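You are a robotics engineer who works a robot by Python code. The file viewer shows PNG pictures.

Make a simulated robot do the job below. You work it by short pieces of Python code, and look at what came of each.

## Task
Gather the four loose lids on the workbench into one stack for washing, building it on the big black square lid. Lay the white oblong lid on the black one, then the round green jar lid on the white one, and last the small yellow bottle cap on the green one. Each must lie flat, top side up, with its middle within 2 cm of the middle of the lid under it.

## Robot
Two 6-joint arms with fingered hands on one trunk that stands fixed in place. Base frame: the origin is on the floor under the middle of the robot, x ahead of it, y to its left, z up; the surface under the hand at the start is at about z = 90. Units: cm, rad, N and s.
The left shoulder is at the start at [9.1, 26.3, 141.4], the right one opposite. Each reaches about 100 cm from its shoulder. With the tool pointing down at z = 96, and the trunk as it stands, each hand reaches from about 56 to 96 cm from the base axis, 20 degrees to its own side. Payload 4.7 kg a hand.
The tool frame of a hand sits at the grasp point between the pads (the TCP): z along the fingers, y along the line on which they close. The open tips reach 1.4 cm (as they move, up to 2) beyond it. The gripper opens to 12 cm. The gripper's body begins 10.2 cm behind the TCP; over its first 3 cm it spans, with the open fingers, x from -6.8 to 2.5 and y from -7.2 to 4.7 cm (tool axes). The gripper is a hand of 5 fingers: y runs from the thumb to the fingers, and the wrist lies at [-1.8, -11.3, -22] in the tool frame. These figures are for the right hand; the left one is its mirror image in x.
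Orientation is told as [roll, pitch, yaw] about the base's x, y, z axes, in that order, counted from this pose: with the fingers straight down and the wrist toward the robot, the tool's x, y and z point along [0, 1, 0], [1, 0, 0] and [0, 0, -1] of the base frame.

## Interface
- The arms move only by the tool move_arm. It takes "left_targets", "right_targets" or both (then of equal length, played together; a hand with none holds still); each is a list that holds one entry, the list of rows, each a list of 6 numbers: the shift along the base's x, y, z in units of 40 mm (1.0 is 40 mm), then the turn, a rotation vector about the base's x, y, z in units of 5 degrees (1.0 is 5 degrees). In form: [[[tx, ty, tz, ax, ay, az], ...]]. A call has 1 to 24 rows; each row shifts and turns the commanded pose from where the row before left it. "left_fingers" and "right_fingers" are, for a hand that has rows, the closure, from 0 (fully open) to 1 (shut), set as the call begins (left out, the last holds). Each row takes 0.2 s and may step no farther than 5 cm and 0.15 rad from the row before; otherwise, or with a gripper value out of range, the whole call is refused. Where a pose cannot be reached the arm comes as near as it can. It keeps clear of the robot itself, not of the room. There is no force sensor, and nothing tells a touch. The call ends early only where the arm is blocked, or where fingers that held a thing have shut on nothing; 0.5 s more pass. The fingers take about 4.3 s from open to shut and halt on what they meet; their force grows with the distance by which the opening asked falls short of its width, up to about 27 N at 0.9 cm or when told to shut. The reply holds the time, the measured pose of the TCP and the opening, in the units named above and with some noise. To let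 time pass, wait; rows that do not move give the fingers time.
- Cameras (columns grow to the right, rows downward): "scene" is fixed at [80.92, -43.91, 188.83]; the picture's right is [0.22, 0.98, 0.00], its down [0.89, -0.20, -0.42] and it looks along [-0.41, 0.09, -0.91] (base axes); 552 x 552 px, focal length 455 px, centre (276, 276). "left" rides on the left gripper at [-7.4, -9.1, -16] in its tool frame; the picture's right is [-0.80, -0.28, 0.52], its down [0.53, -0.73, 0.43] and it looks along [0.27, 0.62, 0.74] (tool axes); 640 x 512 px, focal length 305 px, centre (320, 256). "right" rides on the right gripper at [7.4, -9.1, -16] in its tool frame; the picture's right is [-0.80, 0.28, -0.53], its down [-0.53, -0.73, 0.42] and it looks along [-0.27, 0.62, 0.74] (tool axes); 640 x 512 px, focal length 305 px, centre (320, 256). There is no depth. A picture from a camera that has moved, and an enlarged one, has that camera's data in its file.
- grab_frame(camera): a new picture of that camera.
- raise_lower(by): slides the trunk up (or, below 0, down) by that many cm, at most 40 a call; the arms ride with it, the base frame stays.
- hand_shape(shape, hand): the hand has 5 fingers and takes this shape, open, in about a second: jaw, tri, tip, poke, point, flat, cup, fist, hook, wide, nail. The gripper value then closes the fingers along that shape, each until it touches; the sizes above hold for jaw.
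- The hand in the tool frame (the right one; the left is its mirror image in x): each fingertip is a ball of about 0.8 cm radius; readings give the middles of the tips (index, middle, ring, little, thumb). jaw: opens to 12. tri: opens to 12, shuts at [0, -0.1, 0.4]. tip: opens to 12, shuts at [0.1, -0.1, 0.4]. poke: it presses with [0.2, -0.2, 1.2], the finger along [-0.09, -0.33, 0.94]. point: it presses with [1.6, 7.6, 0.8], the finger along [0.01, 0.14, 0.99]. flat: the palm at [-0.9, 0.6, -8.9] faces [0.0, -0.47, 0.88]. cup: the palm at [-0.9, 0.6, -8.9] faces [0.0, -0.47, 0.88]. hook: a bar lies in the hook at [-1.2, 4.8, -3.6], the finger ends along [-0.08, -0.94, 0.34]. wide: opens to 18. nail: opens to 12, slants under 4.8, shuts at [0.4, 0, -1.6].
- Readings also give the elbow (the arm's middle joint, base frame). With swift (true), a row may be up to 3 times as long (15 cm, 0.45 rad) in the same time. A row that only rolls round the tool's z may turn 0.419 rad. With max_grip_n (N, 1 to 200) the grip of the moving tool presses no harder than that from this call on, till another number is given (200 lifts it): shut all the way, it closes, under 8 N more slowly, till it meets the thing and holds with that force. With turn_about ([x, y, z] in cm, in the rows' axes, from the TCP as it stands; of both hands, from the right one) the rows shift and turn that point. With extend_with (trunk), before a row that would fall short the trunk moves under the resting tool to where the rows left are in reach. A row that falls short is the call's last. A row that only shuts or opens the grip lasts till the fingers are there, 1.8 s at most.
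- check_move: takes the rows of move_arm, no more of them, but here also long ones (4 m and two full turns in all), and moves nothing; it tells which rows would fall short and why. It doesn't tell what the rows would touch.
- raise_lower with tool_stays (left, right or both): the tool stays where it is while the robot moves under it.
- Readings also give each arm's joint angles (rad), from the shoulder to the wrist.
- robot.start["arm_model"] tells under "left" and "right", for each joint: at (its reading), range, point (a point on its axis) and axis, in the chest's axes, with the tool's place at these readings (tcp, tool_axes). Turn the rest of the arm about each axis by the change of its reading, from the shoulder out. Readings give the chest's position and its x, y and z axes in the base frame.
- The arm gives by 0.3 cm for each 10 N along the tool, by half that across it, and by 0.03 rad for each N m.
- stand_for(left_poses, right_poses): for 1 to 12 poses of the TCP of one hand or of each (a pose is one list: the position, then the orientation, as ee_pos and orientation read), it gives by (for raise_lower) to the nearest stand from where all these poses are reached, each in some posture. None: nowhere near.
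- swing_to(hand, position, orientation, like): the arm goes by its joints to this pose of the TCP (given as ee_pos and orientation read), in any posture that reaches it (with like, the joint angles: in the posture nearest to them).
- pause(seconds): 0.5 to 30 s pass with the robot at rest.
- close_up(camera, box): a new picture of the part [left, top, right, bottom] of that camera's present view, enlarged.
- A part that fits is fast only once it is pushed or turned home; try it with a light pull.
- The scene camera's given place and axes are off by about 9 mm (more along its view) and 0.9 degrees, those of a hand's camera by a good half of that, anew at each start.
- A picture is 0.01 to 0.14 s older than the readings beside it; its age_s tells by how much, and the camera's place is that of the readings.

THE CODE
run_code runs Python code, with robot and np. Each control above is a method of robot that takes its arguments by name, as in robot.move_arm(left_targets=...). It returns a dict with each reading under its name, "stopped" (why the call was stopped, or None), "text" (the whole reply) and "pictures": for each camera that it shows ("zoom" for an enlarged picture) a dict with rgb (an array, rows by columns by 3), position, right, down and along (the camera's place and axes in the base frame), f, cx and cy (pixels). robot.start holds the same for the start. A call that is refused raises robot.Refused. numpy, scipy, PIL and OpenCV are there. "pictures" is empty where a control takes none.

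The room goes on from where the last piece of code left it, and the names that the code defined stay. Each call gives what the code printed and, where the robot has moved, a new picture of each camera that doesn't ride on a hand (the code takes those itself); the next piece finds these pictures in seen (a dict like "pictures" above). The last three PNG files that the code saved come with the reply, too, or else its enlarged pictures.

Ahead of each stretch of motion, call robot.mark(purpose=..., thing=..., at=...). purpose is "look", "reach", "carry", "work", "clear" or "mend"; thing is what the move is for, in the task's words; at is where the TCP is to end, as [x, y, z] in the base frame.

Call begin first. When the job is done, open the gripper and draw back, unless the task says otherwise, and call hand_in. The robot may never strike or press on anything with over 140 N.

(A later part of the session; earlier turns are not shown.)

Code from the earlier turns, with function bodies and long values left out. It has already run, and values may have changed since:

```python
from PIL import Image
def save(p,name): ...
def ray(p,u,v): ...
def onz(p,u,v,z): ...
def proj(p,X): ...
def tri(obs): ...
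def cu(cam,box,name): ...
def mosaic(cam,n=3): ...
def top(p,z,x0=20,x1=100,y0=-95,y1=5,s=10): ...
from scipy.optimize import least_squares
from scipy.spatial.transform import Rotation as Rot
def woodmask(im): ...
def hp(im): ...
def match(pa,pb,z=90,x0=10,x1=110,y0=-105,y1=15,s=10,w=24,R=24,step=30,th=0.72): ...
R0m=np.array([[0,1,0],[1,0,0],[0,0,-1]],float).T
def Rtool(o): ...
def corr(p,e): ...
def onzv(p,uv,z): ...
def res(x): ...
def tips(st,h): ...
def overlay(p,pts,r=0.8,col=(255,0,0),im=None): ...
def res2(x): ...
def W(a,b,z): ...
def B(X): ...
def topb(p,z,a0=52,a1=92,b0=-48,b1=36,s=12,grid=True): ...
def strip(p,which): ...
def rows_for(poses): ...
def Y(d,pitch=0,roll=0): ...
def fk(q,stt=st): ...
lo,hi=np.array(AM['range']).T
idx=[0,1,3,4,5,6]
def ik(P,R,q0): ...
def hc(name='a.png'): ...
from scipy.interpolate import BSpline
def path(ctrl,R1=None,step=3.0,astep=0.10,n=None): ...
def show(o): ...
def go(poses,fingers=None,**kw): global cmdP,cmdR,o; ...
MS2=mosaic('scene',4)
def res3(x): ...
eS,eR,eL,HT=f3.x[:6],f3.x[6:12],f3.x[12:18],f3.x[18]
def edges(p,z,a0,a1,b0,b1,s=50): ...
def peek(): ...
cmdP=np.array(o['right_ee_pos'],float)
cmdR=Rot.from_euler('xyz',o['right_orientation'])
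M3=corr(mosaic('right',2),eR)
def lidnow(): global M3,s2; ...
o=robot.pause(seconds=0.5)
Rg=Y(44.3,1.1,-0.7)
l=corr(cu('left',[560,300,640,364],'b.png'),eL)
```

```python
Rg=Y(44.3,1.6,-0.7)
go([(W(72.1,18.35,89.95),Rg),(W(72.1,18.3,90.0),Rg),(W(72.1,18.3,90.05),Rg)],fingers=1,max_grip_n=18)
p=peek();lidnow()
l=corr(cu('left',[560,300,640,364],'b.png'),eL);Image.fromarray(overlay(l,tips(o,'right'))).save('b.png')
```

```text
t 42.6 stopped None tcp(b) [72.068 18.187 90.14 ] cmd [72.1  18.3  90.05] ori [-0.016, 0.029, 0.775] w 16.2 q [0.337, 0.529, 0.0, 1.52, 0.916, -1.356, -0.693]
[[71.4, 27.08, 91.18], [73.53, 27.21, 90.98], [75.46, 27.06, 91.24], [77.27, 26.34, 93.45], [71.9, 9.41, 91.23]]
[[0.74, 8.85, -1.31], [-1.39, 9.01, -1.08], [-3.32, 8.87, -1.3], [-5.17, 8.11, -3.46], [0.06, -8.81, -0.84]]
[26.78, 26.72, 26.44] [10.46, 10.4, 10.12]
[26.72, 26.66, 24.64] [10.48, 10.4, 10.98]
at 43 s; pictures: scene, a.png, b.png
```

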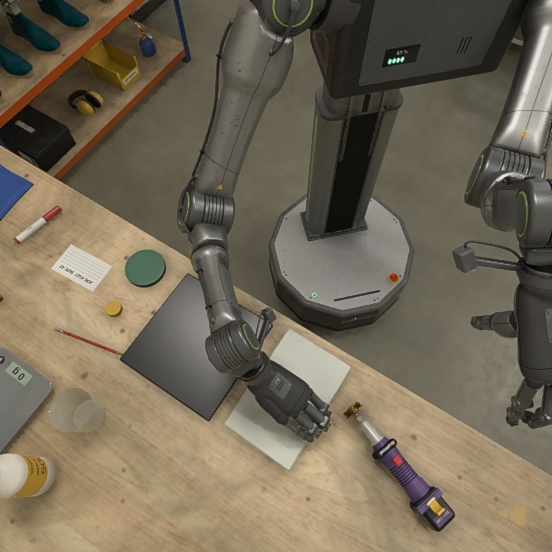

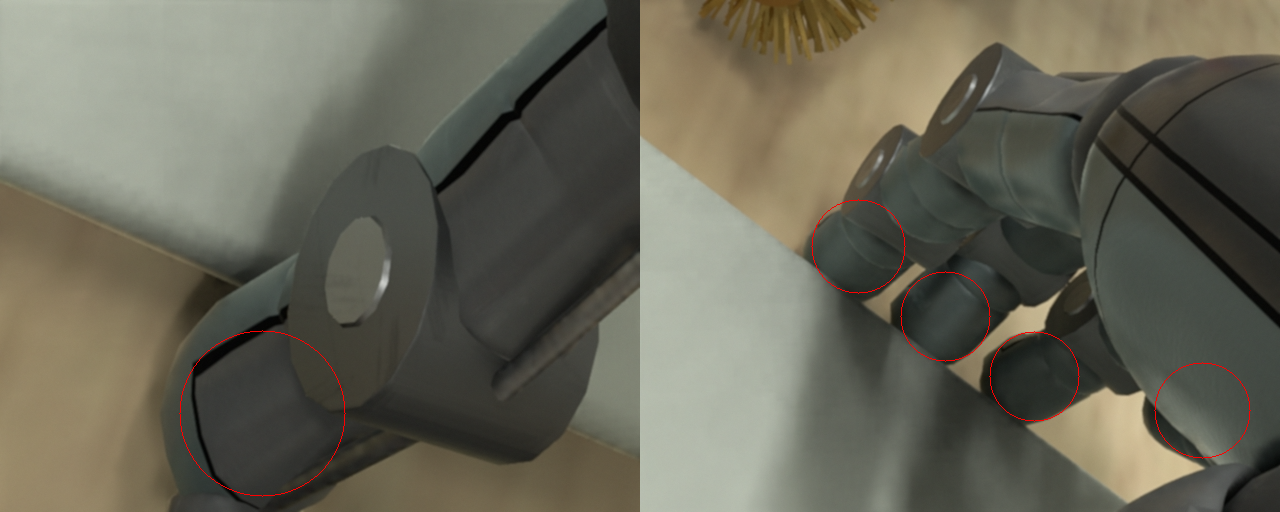

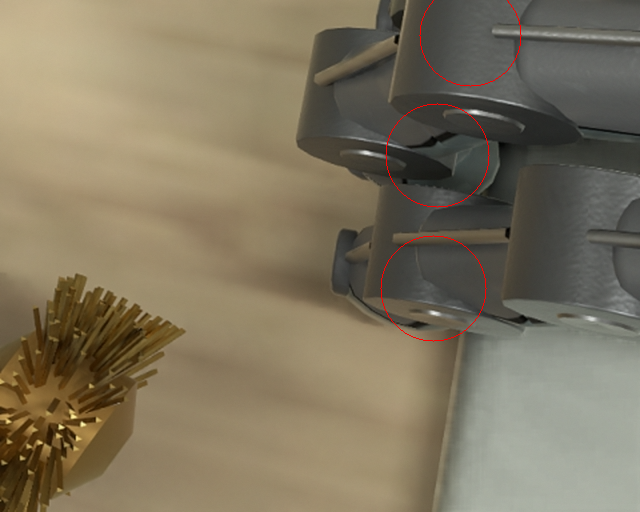

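```python
robot.mark(purpose='carry',thing='white oblong lid',at=W(73.1,-5.1,91.1).tolist())
pre=M3
go([(cmdP+[0,0,d],cmdR) for d in (0.2,0.55,1.05,1.65,2.2,2.6)])
p=peek()
cu('left',[480,230,640,460],'c.png');
```

```text
t 44.5 stopped stopped in row 6 (right hand): the held thing left the tool; the commanded pose is now the measured one tcp(b) [72.097 18.229 92.79 ] cmd [72.1  18.3  92.65] ori [-0.015, 0.026, 0.776] w 14.66 q [0.353, 0.553, 0.0, 1.569, 0.934, -1.398, -0.642]
[[71.35, 26.39, 93.09], [73.43, 26.44, 93.08], [75.45, 26.43, 93.41], [77.21, 25.71, 95.3], [72.06, 10.39, 93.25]]
[[0.82, 8.14, -0.52], [-1.26, 8.21, -0.48], [-3.29, 8.21, -0.78], [-5.08, 7.46, -2.63], [-0.04, -7.85, -0.26]]
t: 44.5
left_ee_pos: [72.19, -10.64, 125.82]
left_orientation: [0.002, 0.002, -0.002]
left_grip_width: 11.94
left_shape: jaw
left_fingertips: [[-0.7, 6.78, 0.41], [1.35, 6.81, 0.52], [3.29, 6.97, -0.01], [5.08, 6.73, -2.17], [0.08, -6.88, 0.27]]
left_joint angles: [1.189, -0.347, 0.0, 1.389, -0.346, -1.904, 0.387]
left_elbow: [41.91, 4.72, 124.31]
right_ee_pos: [63.87, -38.09, 92.79]
right_orientation: [-0.015, 0.026, 0.776]
right_grip_width: 14.66
right_shape: wide
right_fingertips: [[0.82, 8.14, -0.52], [-1.26, 8.21, -0.48], [-3.29, 8.21, -0.78], [-5.08, 7.46, -2.63], [-0.04, -7.85, -0.26]]
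right_joint angles: [0.353, 0.553, 0.0, 1.569, 0.934, -1.398, -0.642]
right_elbow: [25.02, -48.19, 106.81]
right joints allow a turn about the tool's z of: [2.269, -1.222]
trunk travel left (down, up): [-87.7, 6.3]
chest position: [0.66, -0.27, 140.16]
chest axes: [[1.0, 0.0, -0.0045], [0.0, 1.0, 0.0024], [0.0045, -0.0024, 1.0]]
stopped in row 6 (right hand): the held thing left the tool; the commanded pose is now the measured one
at 48 s; pictures: scene, a.png, b.png, c.png
```

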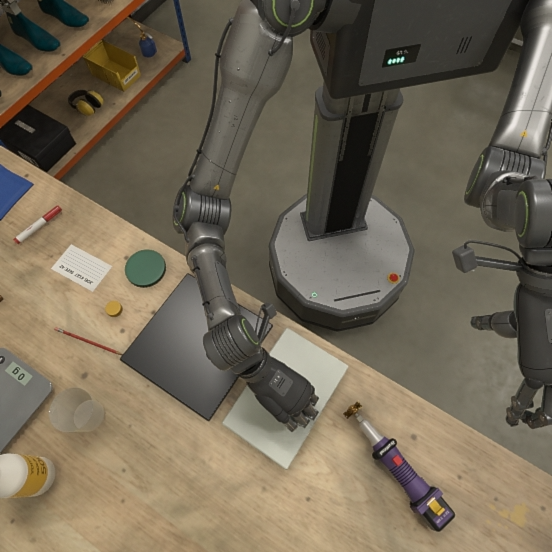

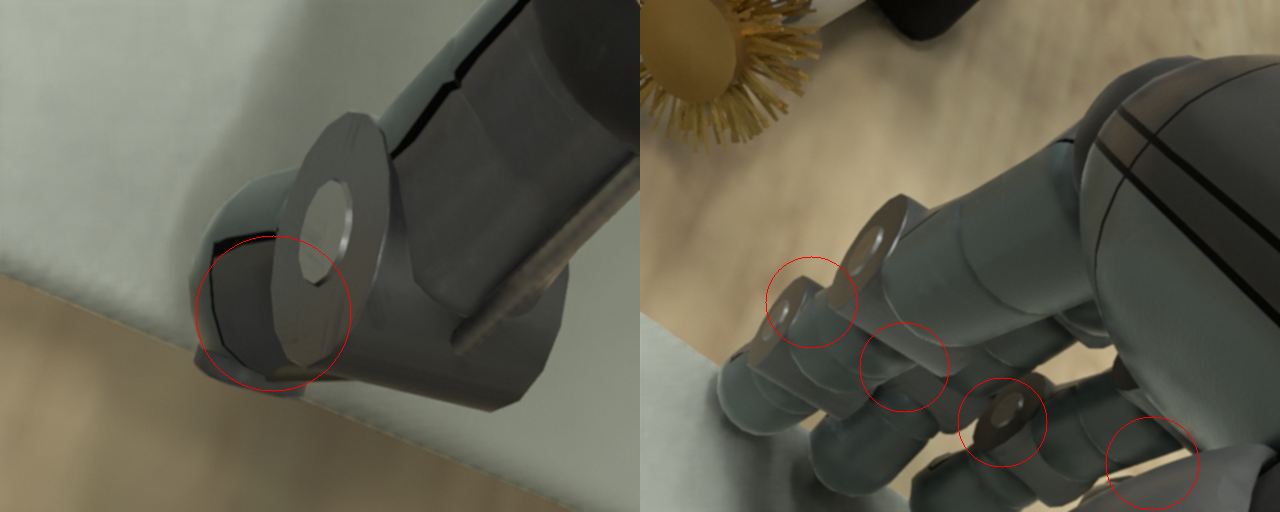

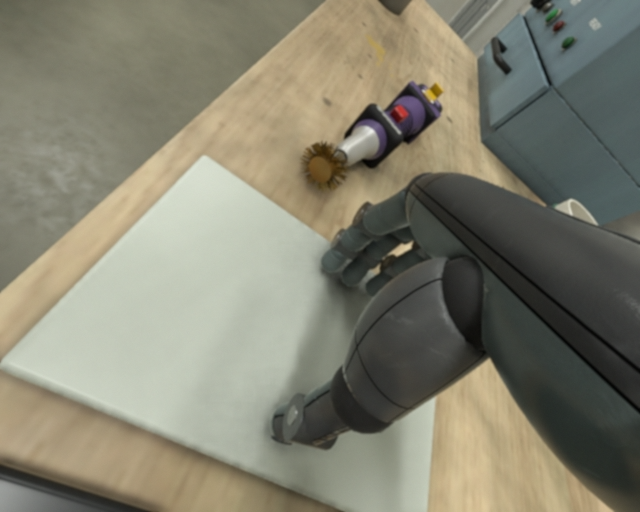

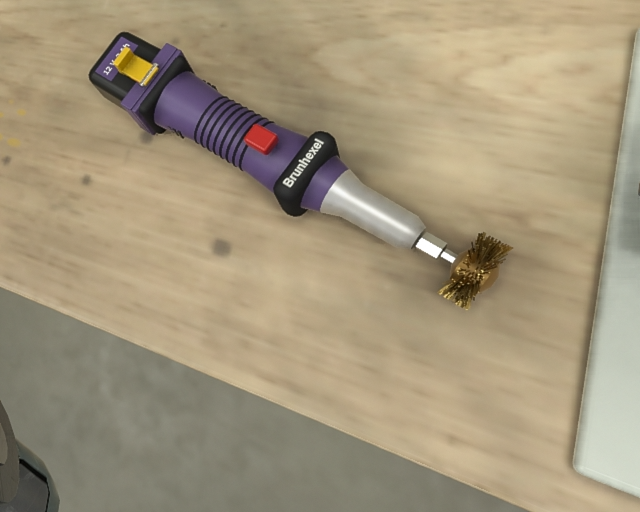

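```python
cmdP=np.array(o['right_ee_pos'],float);cmdR=Rot.from_euler('xyz',o['right_orientation'])
lidnow()
Rt=Rtool(o['right_orientation']);pc=hc('b.png')
def intool(u,v,x):
    oo,d=ray(pc,u,v);oo=Rt.T@(oo-cmdP);d=Rt.T@d;return oo+d*(x-oo[0])/d[0]
for uv in[(297.2,442),(298.3,459),(290.5,416)]:print([intool(*uv,x) for x in(1.0,1.2)])
print(robot.check_move(right_targets=[[[0,0,0,0,0,0]]])['text'])
def Rfrom(z,y):
    z=np.array(z,float);y=np.array(y,float);z/=np.linalg.norm(z);y-=z*(y@z);y/=np.linalg.norm(y)
    return Rot.from_matrix(np.stack([np.cross(y,z),y,z],1)@R0m.T)
def Hz(head,up,ysign):
    h=np.radians(head);u=np.radians(up)
    return Rfrom([np.cos(h)*np.cos(u),np.sin(h)*np.cos(u),np.sin(u)],[0,0,ysign])
rng=np.random.default_rng(0)
def allik(P,R,n=10):
    out=[]
    for i in range(n):
        q,e=ik(P,R,lo+(hi-lo)*rng.random(7))
        if e<.05 and not any(np.abs(q-k).max()<.05 for k in out):out.append(q)
    return out
np.set_printoptions(precision=2)
for ys in(-1,1):
  for head in(-75,-45,-15,15):
    for P in(W(54,17,91),W(56,-6,93)):
        print(ys,head,B(P),[q for q in allik(P,Hz(head,5,ys),6)])
```

```text
[26.24, 26.18, 25.96] [9.92, 9.86, 9.66]
[26.26, 26.2, 25.46] [10.0, 9.94, 10.66]
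[array([ 1.   , -6.998, -3.237]), array([ 1.2  , -7.056, -3.635])]
[array([ 1.   , -7.568, -3.736]), array([ 1.2  , -7.608, -4.119])]
[array([ 1.   , -5.957, -1.824]), array([ 1.2  , -6.047, -2.266])]
every row is in reach
right fingertips at the last pose, as now bent (base frame): [[64.1, -36.9, 92.2], [65.3, -38.6, 92.3], [66.8, -39.8, 92.8], [68.4, -40.7, 94.2], [62.7, -39.1, 92.4]]
-1 -75 [54. 17. 91.] []
-1 -75 [56. -6. 93.] [array([-0.29, -0.26,  0.  ,  2.05, -1.15, -1.29, -1.99])]
-1 -45 [54. 17. 91.] []
-1 -45 [56. -6. 93.] [array([-0.55, -0.16,  0.  ,  2.21,  2.42,  0.84,  0.75]), array([-0.55, -0.16,  0.  ,  2.21, -0.72, -0.84, -2.39])]
-1 -15 [54. 17. 91.] [array([-0.38, -0.37,  0.  ,  2.02,  2.82,  0.62, -0.01])]
-1 -15 [56. -6. 93.] []
-1 15 [54. 17. 91.] [array([-0.35,  0.03,  0.  ,  2.05, -2.67,  0.78, -0.5 ])]
-1 15 [56. -6. 93.] [array([-0.7 ,  0.62,  0.  ,  2.08,  1.  , -0.35,  2.63]), array([-0.7 ,  0.62,  0.  ,  2.08, -2.14,  0.35, -0.51])]
1 -75 [54. 17. 91.] []
1 -75 [56. -6. 93.] [array([-0.22, -0.08,  0.  ,  1.3 , -2.43, -1.68,  2.13]), array([-0.22, -0.08,  0.  ,  1.3 ,  0.71,  1.68, -1.01])]
1 -45 [54. 17. 91.] [array([-0.03, -0.23,  0.  ,  1.  ,  0.36,  1.57, -0.73])]
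1 -45 [56. -6. 93.] [array([-0.4 ,  0.02,  0.  ,  1.41, -2.62, -1.41,  2.59]), array([-0.4 ,  0.02,  0.  ,  1.41,  0.52,  1.41, -0.56])]
1 -15 [54. 17. 91.] [array([-0.16, -0.09,  0.  ,  1.17,  0.09,  1.31, -0.22])]
1 -15 [56. -6. 93.] [array([-0.45,  0.2 ,  0.  ,  1.38,  0.31,  1.35, -0.05])]
1 15 [54. 17. 91.] [array([-0.13,  0.09,  0.  ,  1.15, -0.15,  1.32,  0.3 ])]
1 15 [56. -6. 93.] [array([-0.38,  0.39,  0.  ,  1.21,  0.1 ,  1.51,  0.43])]
at 49 s; pictures: scene, b.png
```

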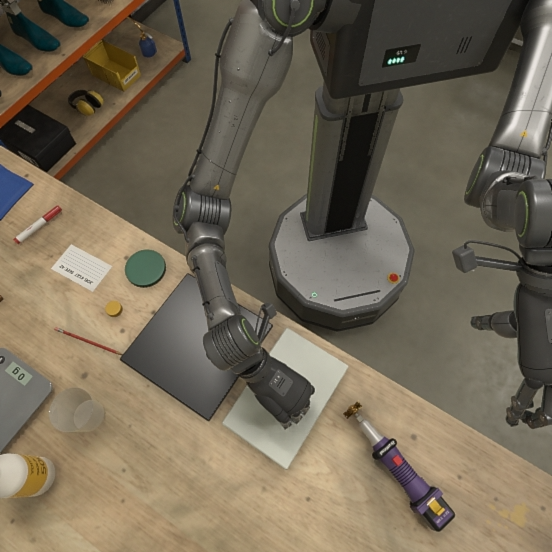

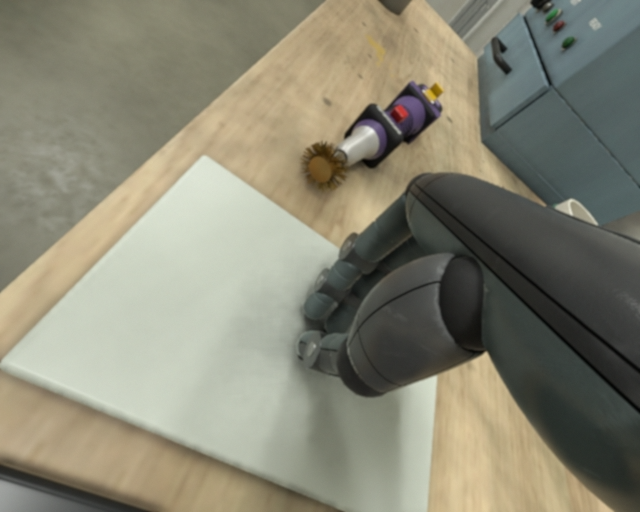

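```python
a0,b0,z0=B(cmdP)
robot.mark(purpose='work',thing='white oblong lid',at=W(a0-9.1,b0,92.4).tolist())
keep=cmdP.copy();first=[(W(a0,b0,92.55),cmdR),(W(a0,b0,92.4),cmdR)]
cmdP=W(a0,b0,92.4);ps=first+path([W(a0-9.1,b0,92.4)],n=9);cmdP=keep
print(robot.check_move(right_targets=[rows_for(ps)])['text'])
go(ps)
p=hc('b.png')
s2=corr(robot.close_up(camera='scene',box=[150,240,400,490])['pictures']['zoom'],eS)
Image.fromarray(np.hstack([topb(q,HT+.8,45,90,0,35,16) for q in (s2,p)])).save('c.png')
```

```text
every row is in reach
right fingertips at the last pose, as now bent (base frame): [[57.7, -30.5, 91.9], [58.9, -32.1, 91.9], [60.4, -33.4, 92.4], [62.0, -34.3, 93.8], [56.3, -32.7, 92.0]]
t 51.9 stopped None tcp(b) [62.93 18.44 92.56] cmd [63.   18.23 92.4 ] ori [-0.013, 0.026, 0.773] w 0.0 q [0.23, 0.443, 0.0, 1.843, 0.805, -1.487, -0.518]
[[62.23, 18.79, 92.02], [64.27, 18.72, 92.13], [66.22, 19.01, 92.57], [68.08, 19.31, 94.0], [63.07, 17.54, 92.31]]
[[0.71, 0.35, 0.52], [-1.33, 0.31, 0.44], [-3.28, 0.61, 0.02], [-5.16, 0.89, -1.4], [-0.14, -0.89, 0.28]]
at 52 s; pictures: scene, b.png, c.png
```

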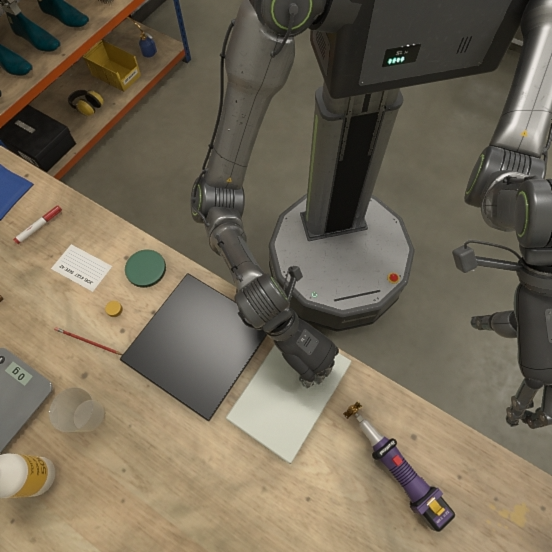

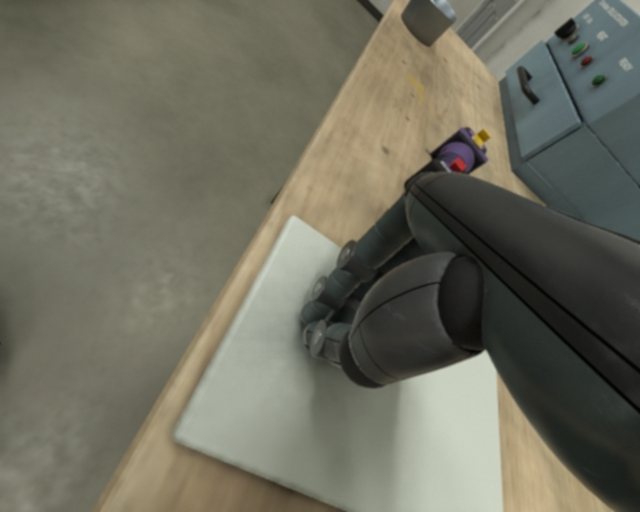

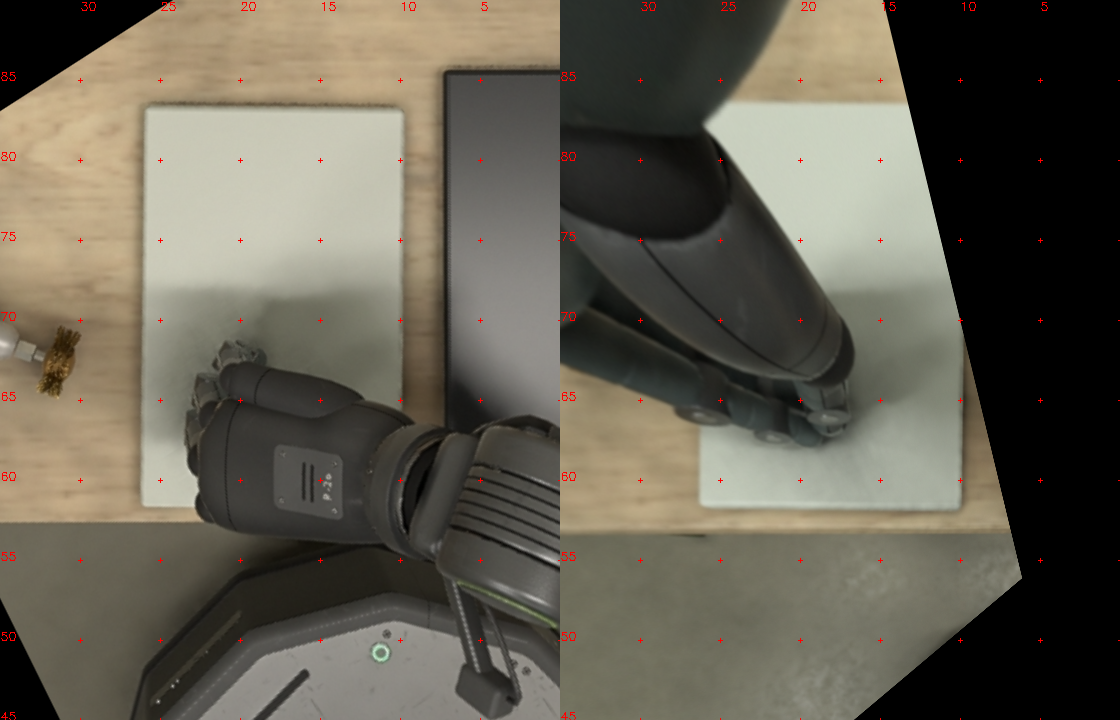

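```python
robot.mark(purpose='mend',thing='white oblong lid',at=W(85.8,18.05,92.5).tolist())
ps=path([W(64,18.2,96),W(85.5,18.05,96),W(85.8,18.05,93.2)],Y(41.5,0,-2),step=2.6)
print(robot.check_move(right_targets=[rows_for(ps)])['text'])
go(ps,fingers=0.72)
p=hc('b.png')
```

```text
every row is in reach
right fingertips at the last pose, as now bent (base frame): [[73.4, -47.1, 92.7], [74.7, -48.6, 92.8], [76.1, -50.0, 93.3], [77.4, -51.1, 94.8], [72.9, -48.6, 92.9]]
t 54.3 stopped None tcp(b) [85.92 18.05 92.9 ] cmd [85.8  18.05 93.2 ] ori [-0.029, 0.005, 0.725] w 4.77 q [0.586, 0.639, 0.0, 1.035, 1.059, -1.257, -0.927]
[[85.47, 21.37, 92.35], [87.46, 21.29, 92.32], [89.47, 21.18, 92.95], [91.23, 21.52, 94.59], [85.68, 14.53, 92.59]]
[[0.67, 3.29, 0.51], [-1.32, 3.33, 0.6], [-3.35, 3.34, 0.03], [-5.14, 3.77, -1.56], [0.04, -3.53, 0.33]]
at 54 s; pictures: scene, b.png
```

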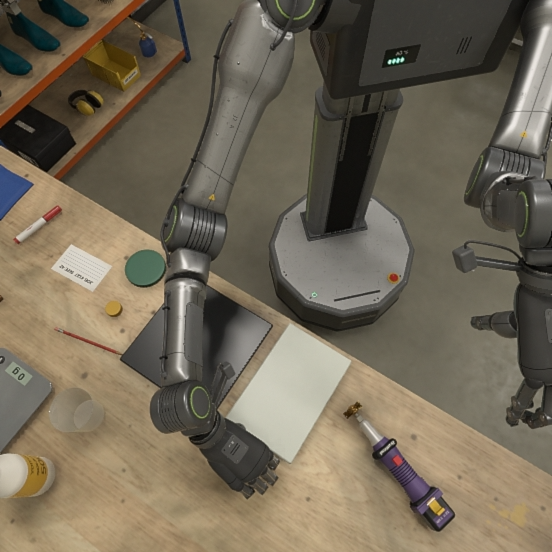

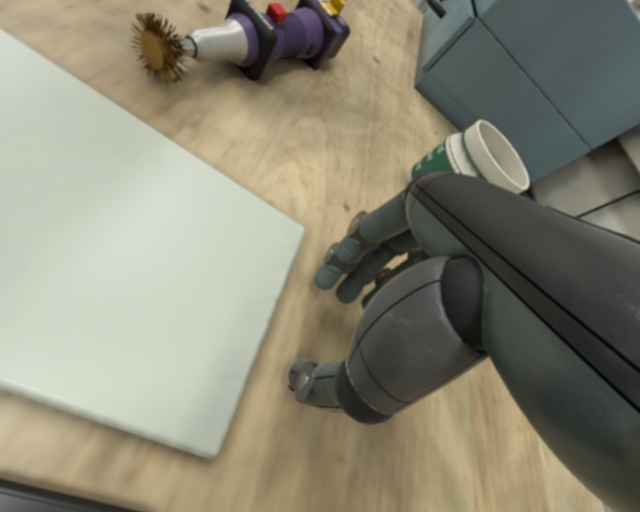

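```python
robot.mark(purpose='work',thing='white oblong lid',at=W(76.9,18.05,91.7).tolist())
def chain(*segs):
    global cmdP,cmdR
    k=(cmdP,cmdR);out=[]
    for ctrl,R1,kw in segs:
        q=path(ctrl,R1,**kw);out+=q;cmdP,cmdR=q[-1]
    cmdP,cmdR=k;return out
ps=chain(([W(85.3,18.05,91.95)],None,dict(n=2)),([W(76.9,18.05,91.7)],None,dict(n=9)))
go(ps)
p=hc('b.png')
s2=corr(robot.close_up(camera='scene',box=[150,240,400,490])['pictures']['zoom'],eS)
Image.fromarray(np.hstack([topb(q,HT+.8,45,90,0,35,16) for q in (s2,p)])).save('c.png')
```

```text
t 56.9 stopped None tcp(b) [76.94 18.14 91.63] cmd [76.9  18.05 91.7 ] ori [-0.033, 0.007, 0.724] w 4.8 q [0.396, 0.583, 0.0, 1.417, 0.96, -1.299, -0.709]
[[76.49, 21.46, 91.08], [78.48, 21.37, 91.05], [80.49, 21.27, 91.69], [82.25, 21.6, 93.33], [76.69, 14.61, 91.32]]
[[0.67, 3.29, 0.51], [-1.32, 3.33, 0.6], [-3.35, 3.34, 0.03], [-5.14, 3.77, -1.56], [0.04, -3.53, 0.33]]
at 57 s; pictures: scene, b.png, c.png
```

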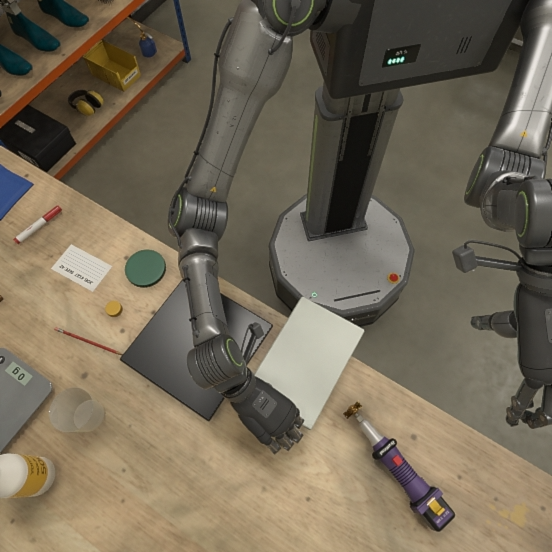

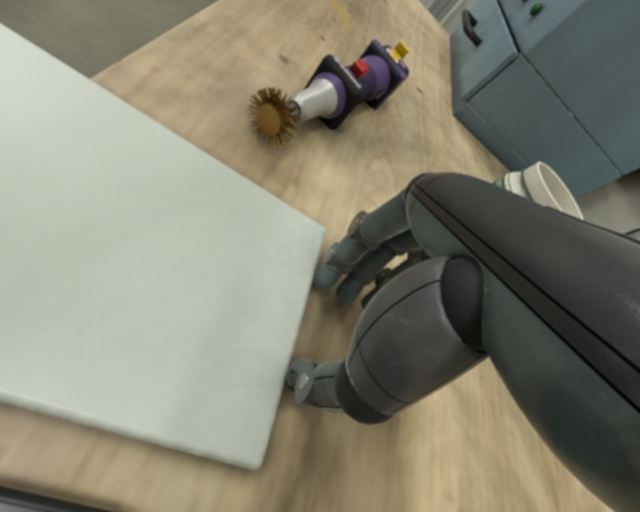

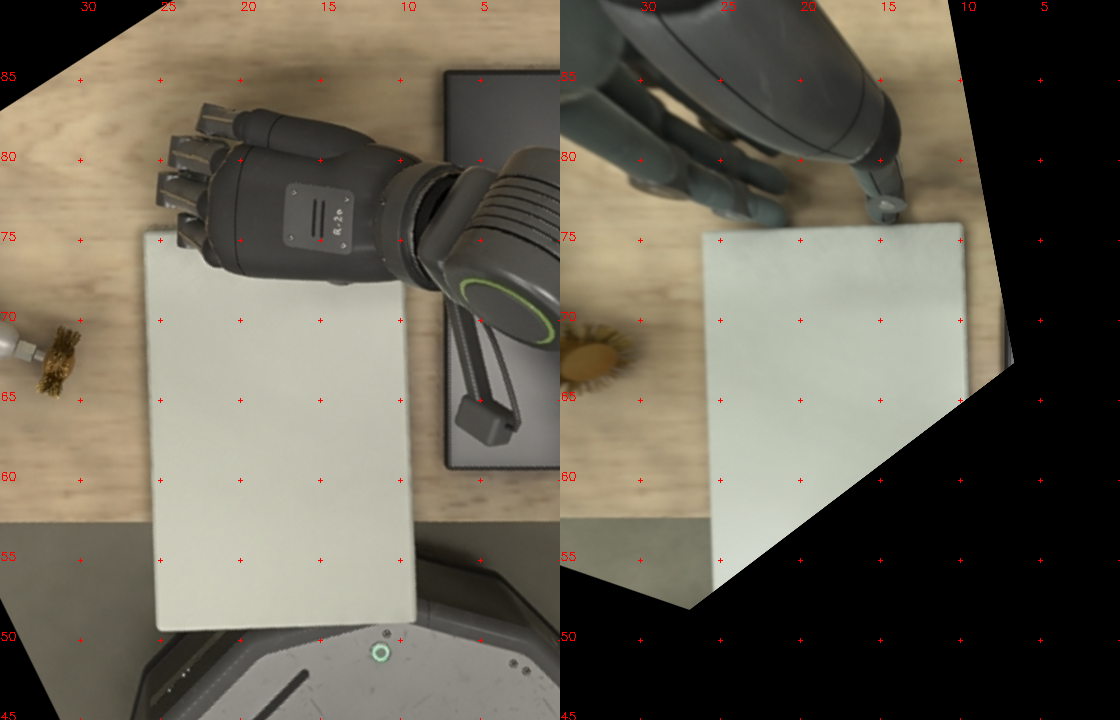

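```python
qn=np.array(o['right_joint angles']);print(fk(qn,o)[0],o['right_ee_pos'],o['chest position'])
for dz in(0,10,20):
  for head in(-45,-35,-25):
    q=[-0.03,-0.23,0,1,0.36,1.57,-0.73];s=''
    for P,up in((W(48,14.5,90.5),8),(W(54.6,15.5,90.5),8),(W(54.6,15.5,94),25),(W(54.6,-7,94),25)):
        q,e=ik(P+[0,0,dz],Hz(head,up,1),q);s+=f'{q[idx]} {e:.1f} | '
    print(dz,head,s)
Image.fromarray(MS2['rgb']).crop((900,0,2208,1400)).resize((872,933)).save('a.png')
```

```text
[ 66.76 -41.36  92.1 ] [67.23, -41.58, 91.63] [0.52, -0.38, 140.04]
0 -45 [-0.13 -0.27  0.99  0.26  1.68 -0.69] 0.0 | [-0.01 -0.19  0.93  0.37  1.65 -0.7 ] 0.0 | [ 0.13 -0.11  0.72  0.28  1.95 -0.7 ] 0.0 | [-0.25  0.1   1.09  0.43  1.87 -0.5 ] 0.0 | 
0 -35 [-0.19 -0.24  1.07  0.18  1.58 -0.53] 0.0 | [-0.07 -0.16  1.01  0.28  1.54 -0.55] 0.0 | [ 0.08 -0.08  0.79  0.22  1.87 -0.55] 0.0 | [-0.27  0.13  1.09  0.39  1.84 -0.34] 0.0 | 
0 -25 [-0.23 -0.2   1.13  0.09  1.5  -0.37] 0.0 | [-0.11 -0.11  1.06  0.19  1.46 -0.38] 0.0 | [ 0.04 -0.05  0.84  0.16  1.81 -0.39] 0.0 | [-0.28  0.17  1.08  0.35  1.84 -0.18] 0.0 | 
10 -45 [-0.31 -0.39  1.47  0.12  1.35 -0.69] 0.0 | [-0.17 -0.27  1.42  0.26  1.3  -0.77] 0.0 | [-0.06 -0.17  1.3   0.17  1.55 -0.76] 0.0 | [-0.4   0.1   1.56  0.41  1.56 -0.6 ] 0.0 | 
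10 -35 [-0.36 -0.35  1.53  0.04  1.25 -0.5 ] 0.0 | [-0.22 -0.23  1.48  0.19  1.2  -0.58] 0.0 | [-0.1  -0.14  1.34  0.13  1.48 -0.58] 0.0 | [-0.42  0.14  1.56  0.39  1.54 -0.44] 0.0 | 
10 -25 [-0.39 -0.29  1.58 -0.03  1.18 -0.32] 0.0 | [-0.25 -0.17  1.52  0.12  1.12 -0.39] 0.0 | [-0.13 -0.1   1.38  0.1   1.43 -0.4 ] 0.0 | [-0.43  0.19  1.55  0.36  1.53 -0.27] 0.0 | 
20 -45 [-0.34 -0.4   1.76  0.04  1.12 -0.65] 3.5 | [-0.24 -0.37  1.77  0.17  1.   -0.79] 0.0 | [-0.13 -0.23  1.67  0.11  1.24 -0.78] 0.0 | [-0.47  0.11  1.92  0.45  1.3  -0.71] 0.0 | 
20 -35 [-0.42 -0.4   1.85 -0.07  1.   -0.43] 2.0 | [-0.28 -0.32  1.83  0.11  0.9  -0.58] 0.0 | [-0.17 -0.19  1.71  0.08  1.17 -0.59] 0.0 | [-0.5   0.18  1.92  0.44  1.28 -0.55] 0.0 | 
20 -25 [-0.47 -0.4   1.92 -0.19  0.92 -0.2 ] 0.2 | [-0.31 -0.24  1.87  0.04  0.83 -0.38] 0.0 | [-0.19 -0.14  1.74  0.05  1.12 -0.4 ] 0.0 | [-0.52  0.24  1.91  0.43  1.28 -0.38] 0.0 |
at 57 s; pictures: a.png
```

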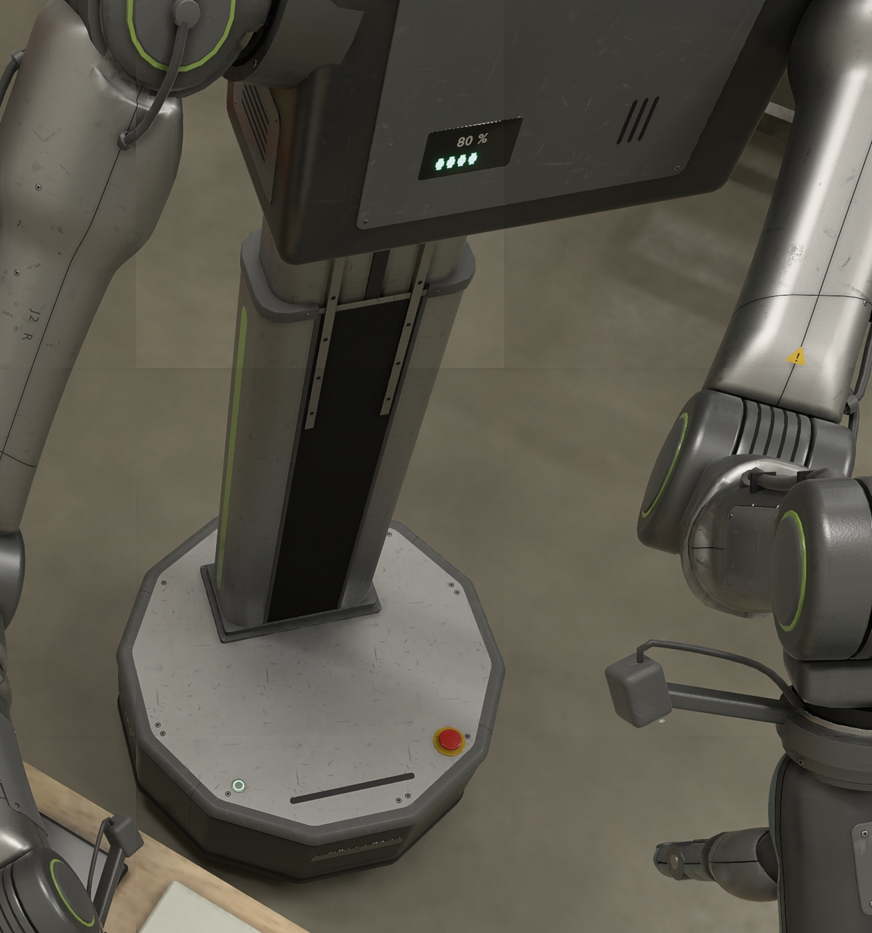

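```python
HP=np.array([[.7,3.3,.5,1],[-3.3,3.3,0,1],[-5.1,3.8,-1.5,1],[0,-3.5,.3,1.2],[0,-5,-2,1.4],[0,-4.5,-8,2.5],[-2,5.5,-5,2.5],[-2,1,-11,5],[-1.8,-11.3,-22,6.5],[7.4,-9.1,-16,3]])
def clear(P,M):
    X=B(P+HP[:,:3]@M.T);r=HP[:,3]
    dt=np.hypot(np.maximum(57.3-X[:,0],0),np.maximum(X[:,2]-91,0))-r
    dl=np.linalg.norm(np.maximum(np.maximum(np.array([50.6,9,89.8])-X,X-np.array([76,26,91])),0),axis=1)-r
    return min(dt.min(),dl.min())
Rp=Hz(-35,8,1);Ppre=W(47.5,14,90.5)
qpre,e=ik(Ppre,Rp,[-0.19,-0.24,0,1.07,0.18,1.58,-0.53]);print(qpre,e)
for Pm,Rm in[(W(76,18,98),cmdR),(W(62,15,99),Y(20,-20)),(W(55,14,99),Y(10,-25)),(W(50,14,97),Y(0,-20))]:
    qm,e=ik(Pm,Rm,qn);print('mid',qm,e)
    for t in np.linspace(0,1,9):
        P,M,pts=fk(qm+(qpre-qm)*t);print('  ',B(P),round(clear(P,M),1),end='')
    print()
```

```text
[-0.2  -0.24  0.    1.08  0.17  1.58 -0.52] 1.2743133383470093e-11
mid [ 0.42  0.64  0.    1.53  0.99 -1.39 -0.6 ] 6.44430493075453e-11
   [76. 18. 98.] 5.5   [77.58 22.55 92.88] -0.4   [78.49 24.93 88.93] -1.4   [78.11 25.35 86.17] -2.5   [75.95 24.27 84.66] -6.5   [71.76 22.2  84.44] -5.0   [65.48 19.61 85.47] -4.9   [57.29 16.82 87.57] -1.7   [47.5 14.  90.5] 2.4
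mid [-0.04  0.55  0.    2.17  0.65 -1.04 -0.03] 1.9246166986862193e-13
   [62. 15. 99.] 5.3   [65.4  18.25 97.84] 3.5   [68.04 19.7  96.49] 1.6   [69.3  19.77 94.9 ] -0.4   [68.76 18.92 93.25] -1.9   [66.22 17.65 91.75] -2.5   [61.68 16.31 90.66] -2.7   [55.35 15.08 90.2 ] 0.2   [47.5 14.  90.5] 2.4
mid [-0.21  0.28  0.    2.37  0.33 -1.05  0.  ] 9.40108016996032e-15
   [55. 14. 99.] 5.0   [58.54 17.28 97.93] 3.4   [61.27 19.2  96.74] 1.8   [62.83 19.96 95.42] 0.0   [62.97 19.77 94.05] -1.4   [61.5  18.9  92.74] -2.5   [58.39 17.54 91.63] -1.6   [53.67 15.88 90.84] 1.3   [47.5 14.  90.5] 2.4
mid [-0.28 -0.07  0.    2.44  0.06 -1.18 -0.12] 1.5903832983252456e-14
   [50. 14. 97.] 4.1   [53.61 18.03 95.8 ] 1.6   [56.24 20.93 94.76] 0.0   [57.83 22.59 93.83] -1.2   [58.29 23.   93.  ] -1.2   [57.54 22.19 92.23] -1.7   [55.52 20.29 91.54] 0.3   [52.17 17.49 90.94] 1.2   [47.5 14.  90.5] 2.4
at 57 s; pictures: none, as the robot has not moved
```

```python
def jpath(Q,Pend,Rend,n):
    Q=np.array(Q);k=min(3,len(Q)-1);kn=np.r_[[0]*k,np.linspace(0,1,len(Q)-k+1),[1]*k];u=np.linspace(0,1,200);qs=BSpline(kn,Q,k)(u)
    F=[fk(q) for q in qs];Ps=np.array([f_[0] for f_ in F]);Rs=Rot.from_matrix([f_[1]@R0m.T for f_ in F])
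    ds=np.maximum(np.linalg.norm(np.diff(Ps,axis=0),axis=1)/4,(Rs[1:]*Rs[:-1].inv()).magnitude()/0.14);s=np.r_[0,np.cumsum(ds)]
    t=np.arange(1,n+1)/n;e=0.55*t+0.45*(3*t**2-2*t**3);out=[]
    d0,d1=cmdP-Ps[0],Pend-Ps[-1];r0,r1=(cmdR*Rs[0].inv()).as_rotvec(),(Rend*Rs[-1].inv()).as_rotvec();qq=[]
    for x in e:
        q=BSpline(kn,Q,k)(np.interp(x*s[-1],s,u));P,M,_=fk(q);qq.append(q)
        out.append((P+d0*(1-x)+d1*x,Rot.from_rotvec(r0*(1-x)+r1*x)*Rot.from_matrix(M@R0m.T)))
    return out,qq
q1,e1=ik(W(77,18,100),Y(38,-5),qn)
q2,e2=ik(W(58,15,103),Hz(-8,-38,1),[-.5,0,0,2,0.3,0,-.3])
q3,e3=ik(W(45,14,98),Hz(-32,-2,1),qpre)
print(q1,e1,q2,e2,q3,e3)
q2=np.array([-0.35,0.15,0,2.25,0.45,-0.25,-0.35])
ps,qq=jpath([qn,q1,q2,q3,qpre],Ppre,Rp,22)
rw=np.array(rows_for(ps))
for (P,R),q,r in zip(ps,qq,rw):print(B(P),q[idx],round(clear(P,R.as_matrix()@R0m),1),round(np.linalg.norm(r[:3])*4,1),round(np.radians(np.linalg.norm(r[3:])*5),3))
print(robot.check_move(right_targets=[rows_for(ps)])['text'])
```

```text
[ 0.41  0.69  0.    1.54  1.08 -1.3  -0.54] 1.5871113292783655e-10 [-0.34 -0.02  0.    2.27 -0.09 -0.39  0.09] 6.412400043772337e-14 [-0.48 -0.4   0.    1.59 -0.02  1.12 -0.39] 1.0758213321472339
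[76.94 18.22 93.4 ] [ 0.39  0.6   1.46  0.98 -1.29 -0.66] 0.8 1.7 0.039
[76.09 18.87 94.2 ] [ 0.35  0.6   1.53  0.98 -1.23 -0.61] 1.4 1.3 0.071
[74.72 19.7  93.97] [ 0.3   0.58  1.59  0.96 -1.15 -0.57] 0.9 1.6 0.08
[73.14 20.55 93.44] [ 0.24  0.55  1.65  0.92 -1.05 -0.53] 0.1 1.9 0.089
[71.51 21.28 92.96] [ 0.18  0.5   1.71  0.87 -0.95 -0.51] -0.6 1.9 0.097
[69.92 21.81 92.69] [ 0.12  0.45  1.76  0.82 -0.84 -0.48] -1.2 1.7 0.103
[68.44 22.09 92.68] [ 0.06  0.4   1.8   0.76 -0.73 -0.46] -1.2 1.5 0.109
[67.11 22.06 92.94] [-0.    0.35  1.84  0.7  -0.61 -0.45] -1.2 1.4 0.113
[65.93 21.71 93.41] [-0.06  0.29  1.87  0.64 -0.48 -0.43] -1.2 1.3 0.117
[64.87 21.04 94.02] [-0.12  0.23  1.89  0.58 -0.35 -0.42] -0.9 1.4 0.119
[63.89 20.08 94.69] [-0.17  0.17  1.91  0.51 -0.22 -0.41] -0.4 1.5 0.12
[62.92 18.91 95.32] [-0.22  0.11  1.91  0.45 -0.08 -0.4 ] -0.1 1.6 0.12
[61.85 17.62 95.83] [-0.27  0.04  1.9   0.39  0.06 -0.4 ] 0.1 1.8 0.119
[60.58 16.33 96.2 ] [-0.31 -0.02  1.87  0.33  0.22 -0.39] 0.1 1.8 0.117
[59.05 15.17 96.39] [-0.34 -0.08  1.83  0.27  0.38 -0.39] -0.0 1.9 0.113
[57.19 14.3  96.37] [-0.37 -0.14  1.78  0.21  0.55 -0.39] -0.3 2.1 0.109
[55.   13.83 96.11] [-0.38 -0.2   1.71  0.16  0.73 -0.4 ] -0.8 2.3 0.104
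[52.57 13.8  95.57] [-0.38 -0.25  1.61  0.12  0.91 -0.41] -1.0 2.5 0.097
[50.19 14.09 94.72] [-0.37 -0.28  1.5   0.1   1.1  -0.43] -0.9 2.5 0.087
[48.24 14.43 93.55] [-0.33 -0.29  1.37  0.1   1.28 -0.46] 0.8 2.3 0.077
[47.17 14.47 91.99] [-0.27 -0.28  1.22  0.13  1.45 -0.49] 1.9 1.9 0.071
[47.5 14.  90.5] [-0.2  -0.24  1.08  0.17  1.58 -0.52] 2.4 1.6 0.058
right hand would fall short: row 16, 17, 18, 19, 20, 21 (row 16: the arm would meet the robot's body; short by 0.7 cm and 0.035 rad; no clear posture reaches the last pose from here; it does with the tool turned by [-0.052, 0.035, 0.524] rad about the base axes; with extend_with the robot looks for a place from which the rows are in reach)
right fingertips at the last pose, as now bent (base frame): [[44.0, -23.1, 93.8], [42.8, -24.7, 93.8], [41.3, -26.1, 93.8], [39.0, -26.7, 93.9], [44.3, -24.2, 87.1]]
at 57 s; pictures: scene
```

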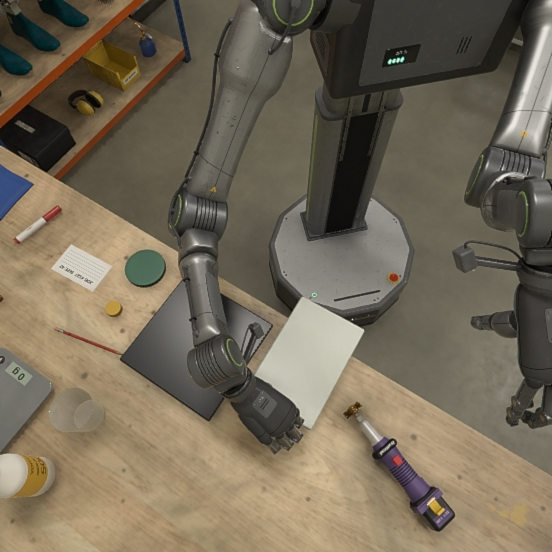

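```python
import warnings;warnings.filterwarnings('ignore')
def pose6(P,R): return [*map(float,P),*map(float,R.as_euler('xyz'))]
for head in(-45,-35,-25,-15,0):
    s=''
    for P,up in((W(47.5,13,96),0),(W(47.5,12,90.5),8),(W(54.6,15,90.5),8),(W(54.6,15,94),22),(W(54.6,-8,94),22),(W(47.5,-10,92),15)):
        R=Hz(head,up,1);r=robot.stand_for(right_poses=[pose6(P,R)]);q,e=ik(P,R,qpre)
        s+=f"{r.get('by')} {q[[0,1,5]]} | "
    print(head,s)
print(r['text'])
```

```text
-45 None [-0.35 -0.4   1.3 ] | None [-0.18 -0.26  1.66] | None [-0.02 -0.18  1.64] | -80.0 [ 0.07 -0.12  1.86] | -10.0 [-0.29  0.09  1.8 ] | -10.0 [-0.45 -0.01  1.76] | 
-35 None [-0.41 -0.35  1.2 ] | None [-0.24 -0.23  1.57] | 0.0 [-0.08 -0.15  1.54] | -10.0 [ 0.02 -0.1   1.78] | -10.0 [-0.31  0.13  1.78] | -10.0 [-0.47  0.04  1.73] | 
-25 None [-0.44 -0.29  1.12] | None [-0.28 -0.18  1.5 ] | 0.0 [-0.12 -0.11  1.46] | -10.0 [-0.01 -0.06  1.72] | -10.0 [-0.32  0.18  1.77] | -10.0 [-0.49  0.09  1.72] | 
-15 None [-0.45 -0.21  1.07] | 0.0 [-0.3  -0.12  1.45] | -10.0 [-0.14 -0.05  1.41] | -10.0 [-0.03 -0.02  1.69] | -10.0 [-0.32  0.22  1.78] | -10.0 [-0.48  0.15  1.73] | 
0 0.0 [-0.44 -0.08  1.04] | -10.0 [-0.3  -0.03  1.43] | -10.0 [-0.14  0.03  1.39] | -10.0 [-0.03  0.04  1.67] | -10.0 [-0.3   0.29  1.82] | -10.0 [-0.46  0.23  1.77] | 
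by: -10.0
at 57 s; pictures: scene
```

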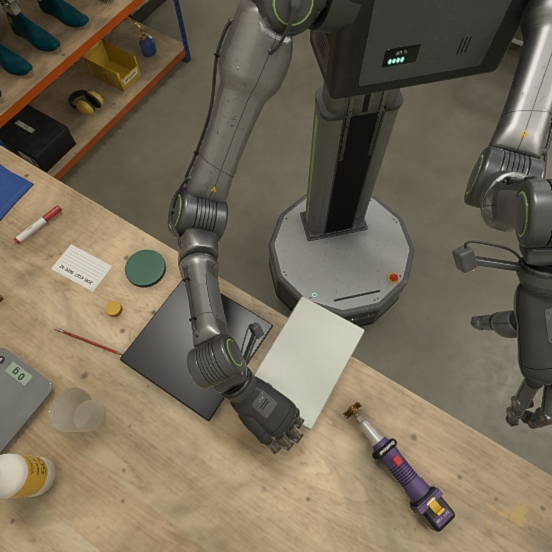

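```python
def wpath(qa,ctrl,Rend,qseed,n,w0=0.0,w1=1.0):
    Pend=np.array(ctrl[-1]);qb,e=ik(Pend,Rend,qseed);qa,e0=ik(cmdP,cmdR,qa);assert e<.01 and e0<.01
    Ps=[p for p,_ in path(ctrl,n=n)];q=qa.copy();out=[];qq=[]
    for i,P in enumerate(Ps):
        t=np.clip(((i+1)/n-w0)/(w1-w0),0,1);x=.6*t+.4*(3*t*t-2*t**3);q[4:]=qa[4:]+(qb[4:]-qa[4:])*x
        def r(v):
            k=q.copy();k[[0,1,3]]=v;return fk(k)[0]-P
        q[[0,1,3]]=least_squares(r,q[[0,1,3]]).x;qq.append(q.copy());out.append((P,Rot.from_matrix(fk(q)[1]@R0m.T)))
    out[-1]=(Pend,Rend);return out,qq
def report(ps,qq):
    for (P,R),q,r in zip(ps,qq,np.array(rows_for(ps))):print(B(P),q[idx],round(clear(P,R.as_matrix()@R0m),1),round(np.linalg.norm(r[:3])*4,1),round(np.radians(np.linalg.norm(r[3:])*5),3))
Rp=Hz(-24,8,1);Ppre=W(50,5.5,90.6)
ps,qq=wpath(qn,[W(78,18,100),W(62,10,104),W(50,4.5,100),Ppre],Rp,qpre,22,w0=0.03)
report(ps,qq)
print(robot.check_move(right_targets=[rows_for(ps)])['text'])
later=[(W(54.9,13.2,90.5),Hz(-28,8,1)),(W(54.9,13.2,94),Hz(-28,25,1)),(W(54.9,-9.5,94),Hz(-30,25,1)),(W(54.6,-9.5,91.5),Hz(-30,10,1)),(W(47.5,-11,91.5),Hz(-30,8,1))]
print(robot.check_move(right_targets=[rows_for(ps[1::2]+later)])['text'])
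```

```text
[76.98 18.03 92.54] [ 0.38  0.59  1.44  0.96 -1.26 -0.72] -0.0 0.8 0.05
[76.99 17.95 93.69] [ 0.32  0.6   1.54  0.93 -1.17 -0.71] 0.9 1.2 0.113
[76.8  17.76 95.1 ] [ 0.26  0.61  1.64  0.91 -1.07 -0.69] 2.0 1.4 0.119
[76.26 17.39 96.65] [ 0.19  0.62  1.74  0.87 -0.96 -0.67] 3.3 1.7 0.122
[75.26 16.81 98.16] [ 0.12  0.63  1.82  0.84 -0.83 -0.65] 4.5 1.9 0.12
[73.81 16.02 99.44] [ 0.04  0.62  1.9   0.8  -0.7  -0.63] 5.5 2.1 0.116
[ 72.03  15.09 100.44] [-0.04  0.61  1.96  0.76 -0.56 -0.61] 6.2 2.2 0.115
[ 70.02  14.07 101.16] [-0.12  0.58  2.01  0.72 -0.42 -0.58] 6.6 2.4 0.12
[ 67.85  12.99 101.63] [-0.2   0.52  2.04  0.67 -0.27 -0.56] 6.8 2.5 0.133
[ 65.59  11.88 101.9 ] [-0.28  0.43  2.06  0.63 -0.11 -0.53] 6.6 2.5 0.153
[ 63.29  10.77 102.  ] [-0.35  0.31  2.06  0.58  0.04 -0.51] 6.1 2.6 0.177
[ 60.98   9.66 101.94] [-0.4   0.17  2.05  0.54  0.2  -0.48] 5.6 2.6 0.196
[ 58.71   8.58 101.68] [-0.45  0.01  2.02  0.5   0.35 -0.46] 5.3 2.5 0.2
[ 56.53   7.58 101.14] [-0.48 -0.13  1.98  0.45  0.5  -0.43] 4.8 2.5 0.178
[ 54.52   6.69 100.24] [-0.51 -0.23  1.92  0.41  0.65 -0.41] 4.0 2.4 0.133
[52.82  6.   98.95] [-0.52 -0.28  1.84  0.37  0.79 -0.38] 3.1 2.2 0.081
[51.56  5.55 97.34] [-0.51 -0.27  1.75  0.33  0.93 -0.36] 2.6 2.1 0.059
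[50.76  5.34 95.63] [-0.49 -0.24  1.64  0.29  1.06 -0.34] 2.1 1.9 0.072
[50.31  5.29 94.01] [-0.45 -0.19  1.53  0.26  1.18 -0.32] 2.1 1.7 0.082
[50.1   5.34 92.59] [-0.41 -0.15  1.42  0.22  1.29 -0.3 ] 2.2 1.4 0.082
[50.02  5.42 91.44] [-0.37 -0.11  1.32  0.2   1.39 -0.28] 2.5 1.2 0.076
[50.   5.5 90.6] [-0.34 -0.07  1.24  0.17  1.47 -0.27] 3.0 0.8 0.067
right hand would fall short: row 14, 15, 16, 17, 18, 19, 20, 21, 22 (row 14: the arm would meet the robot's body; short by 0.5 cm and 0.035 rad; another posture of the arm reaches the last pose; with extend_with the robot looks for a place from which the rows are in reach)
right fingertips at the last pose, as now bent (base frame): [[39.6, -30.8, 93.9], [38.8, -32.7, 93.9], [37.5, -34.3, 93.9], [35.4, -35.3, 94.0], [40.1, -31.8, 87.2]]
right hand would fall short: row 6, 7, 8, 9, 10, 11, 12, 13, 14 (row 6: the arm can't take that pose from this posture; short by 3.3 cm and 0.244 rad; another posture of the arm reaches the last pose; with extend_with the robot looks for a place from which the rows are in reach)
right fingertips at the last pose, as now bent (base frame): [[26.3, -40.7, 94.8], [25.3, -42.5, 94.8], [23.9, -44.0, 94.8], [21.6, -44.7, 94.9], [26.7, -41.8, 88.1]]
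at 57 s; pictures: scene
```

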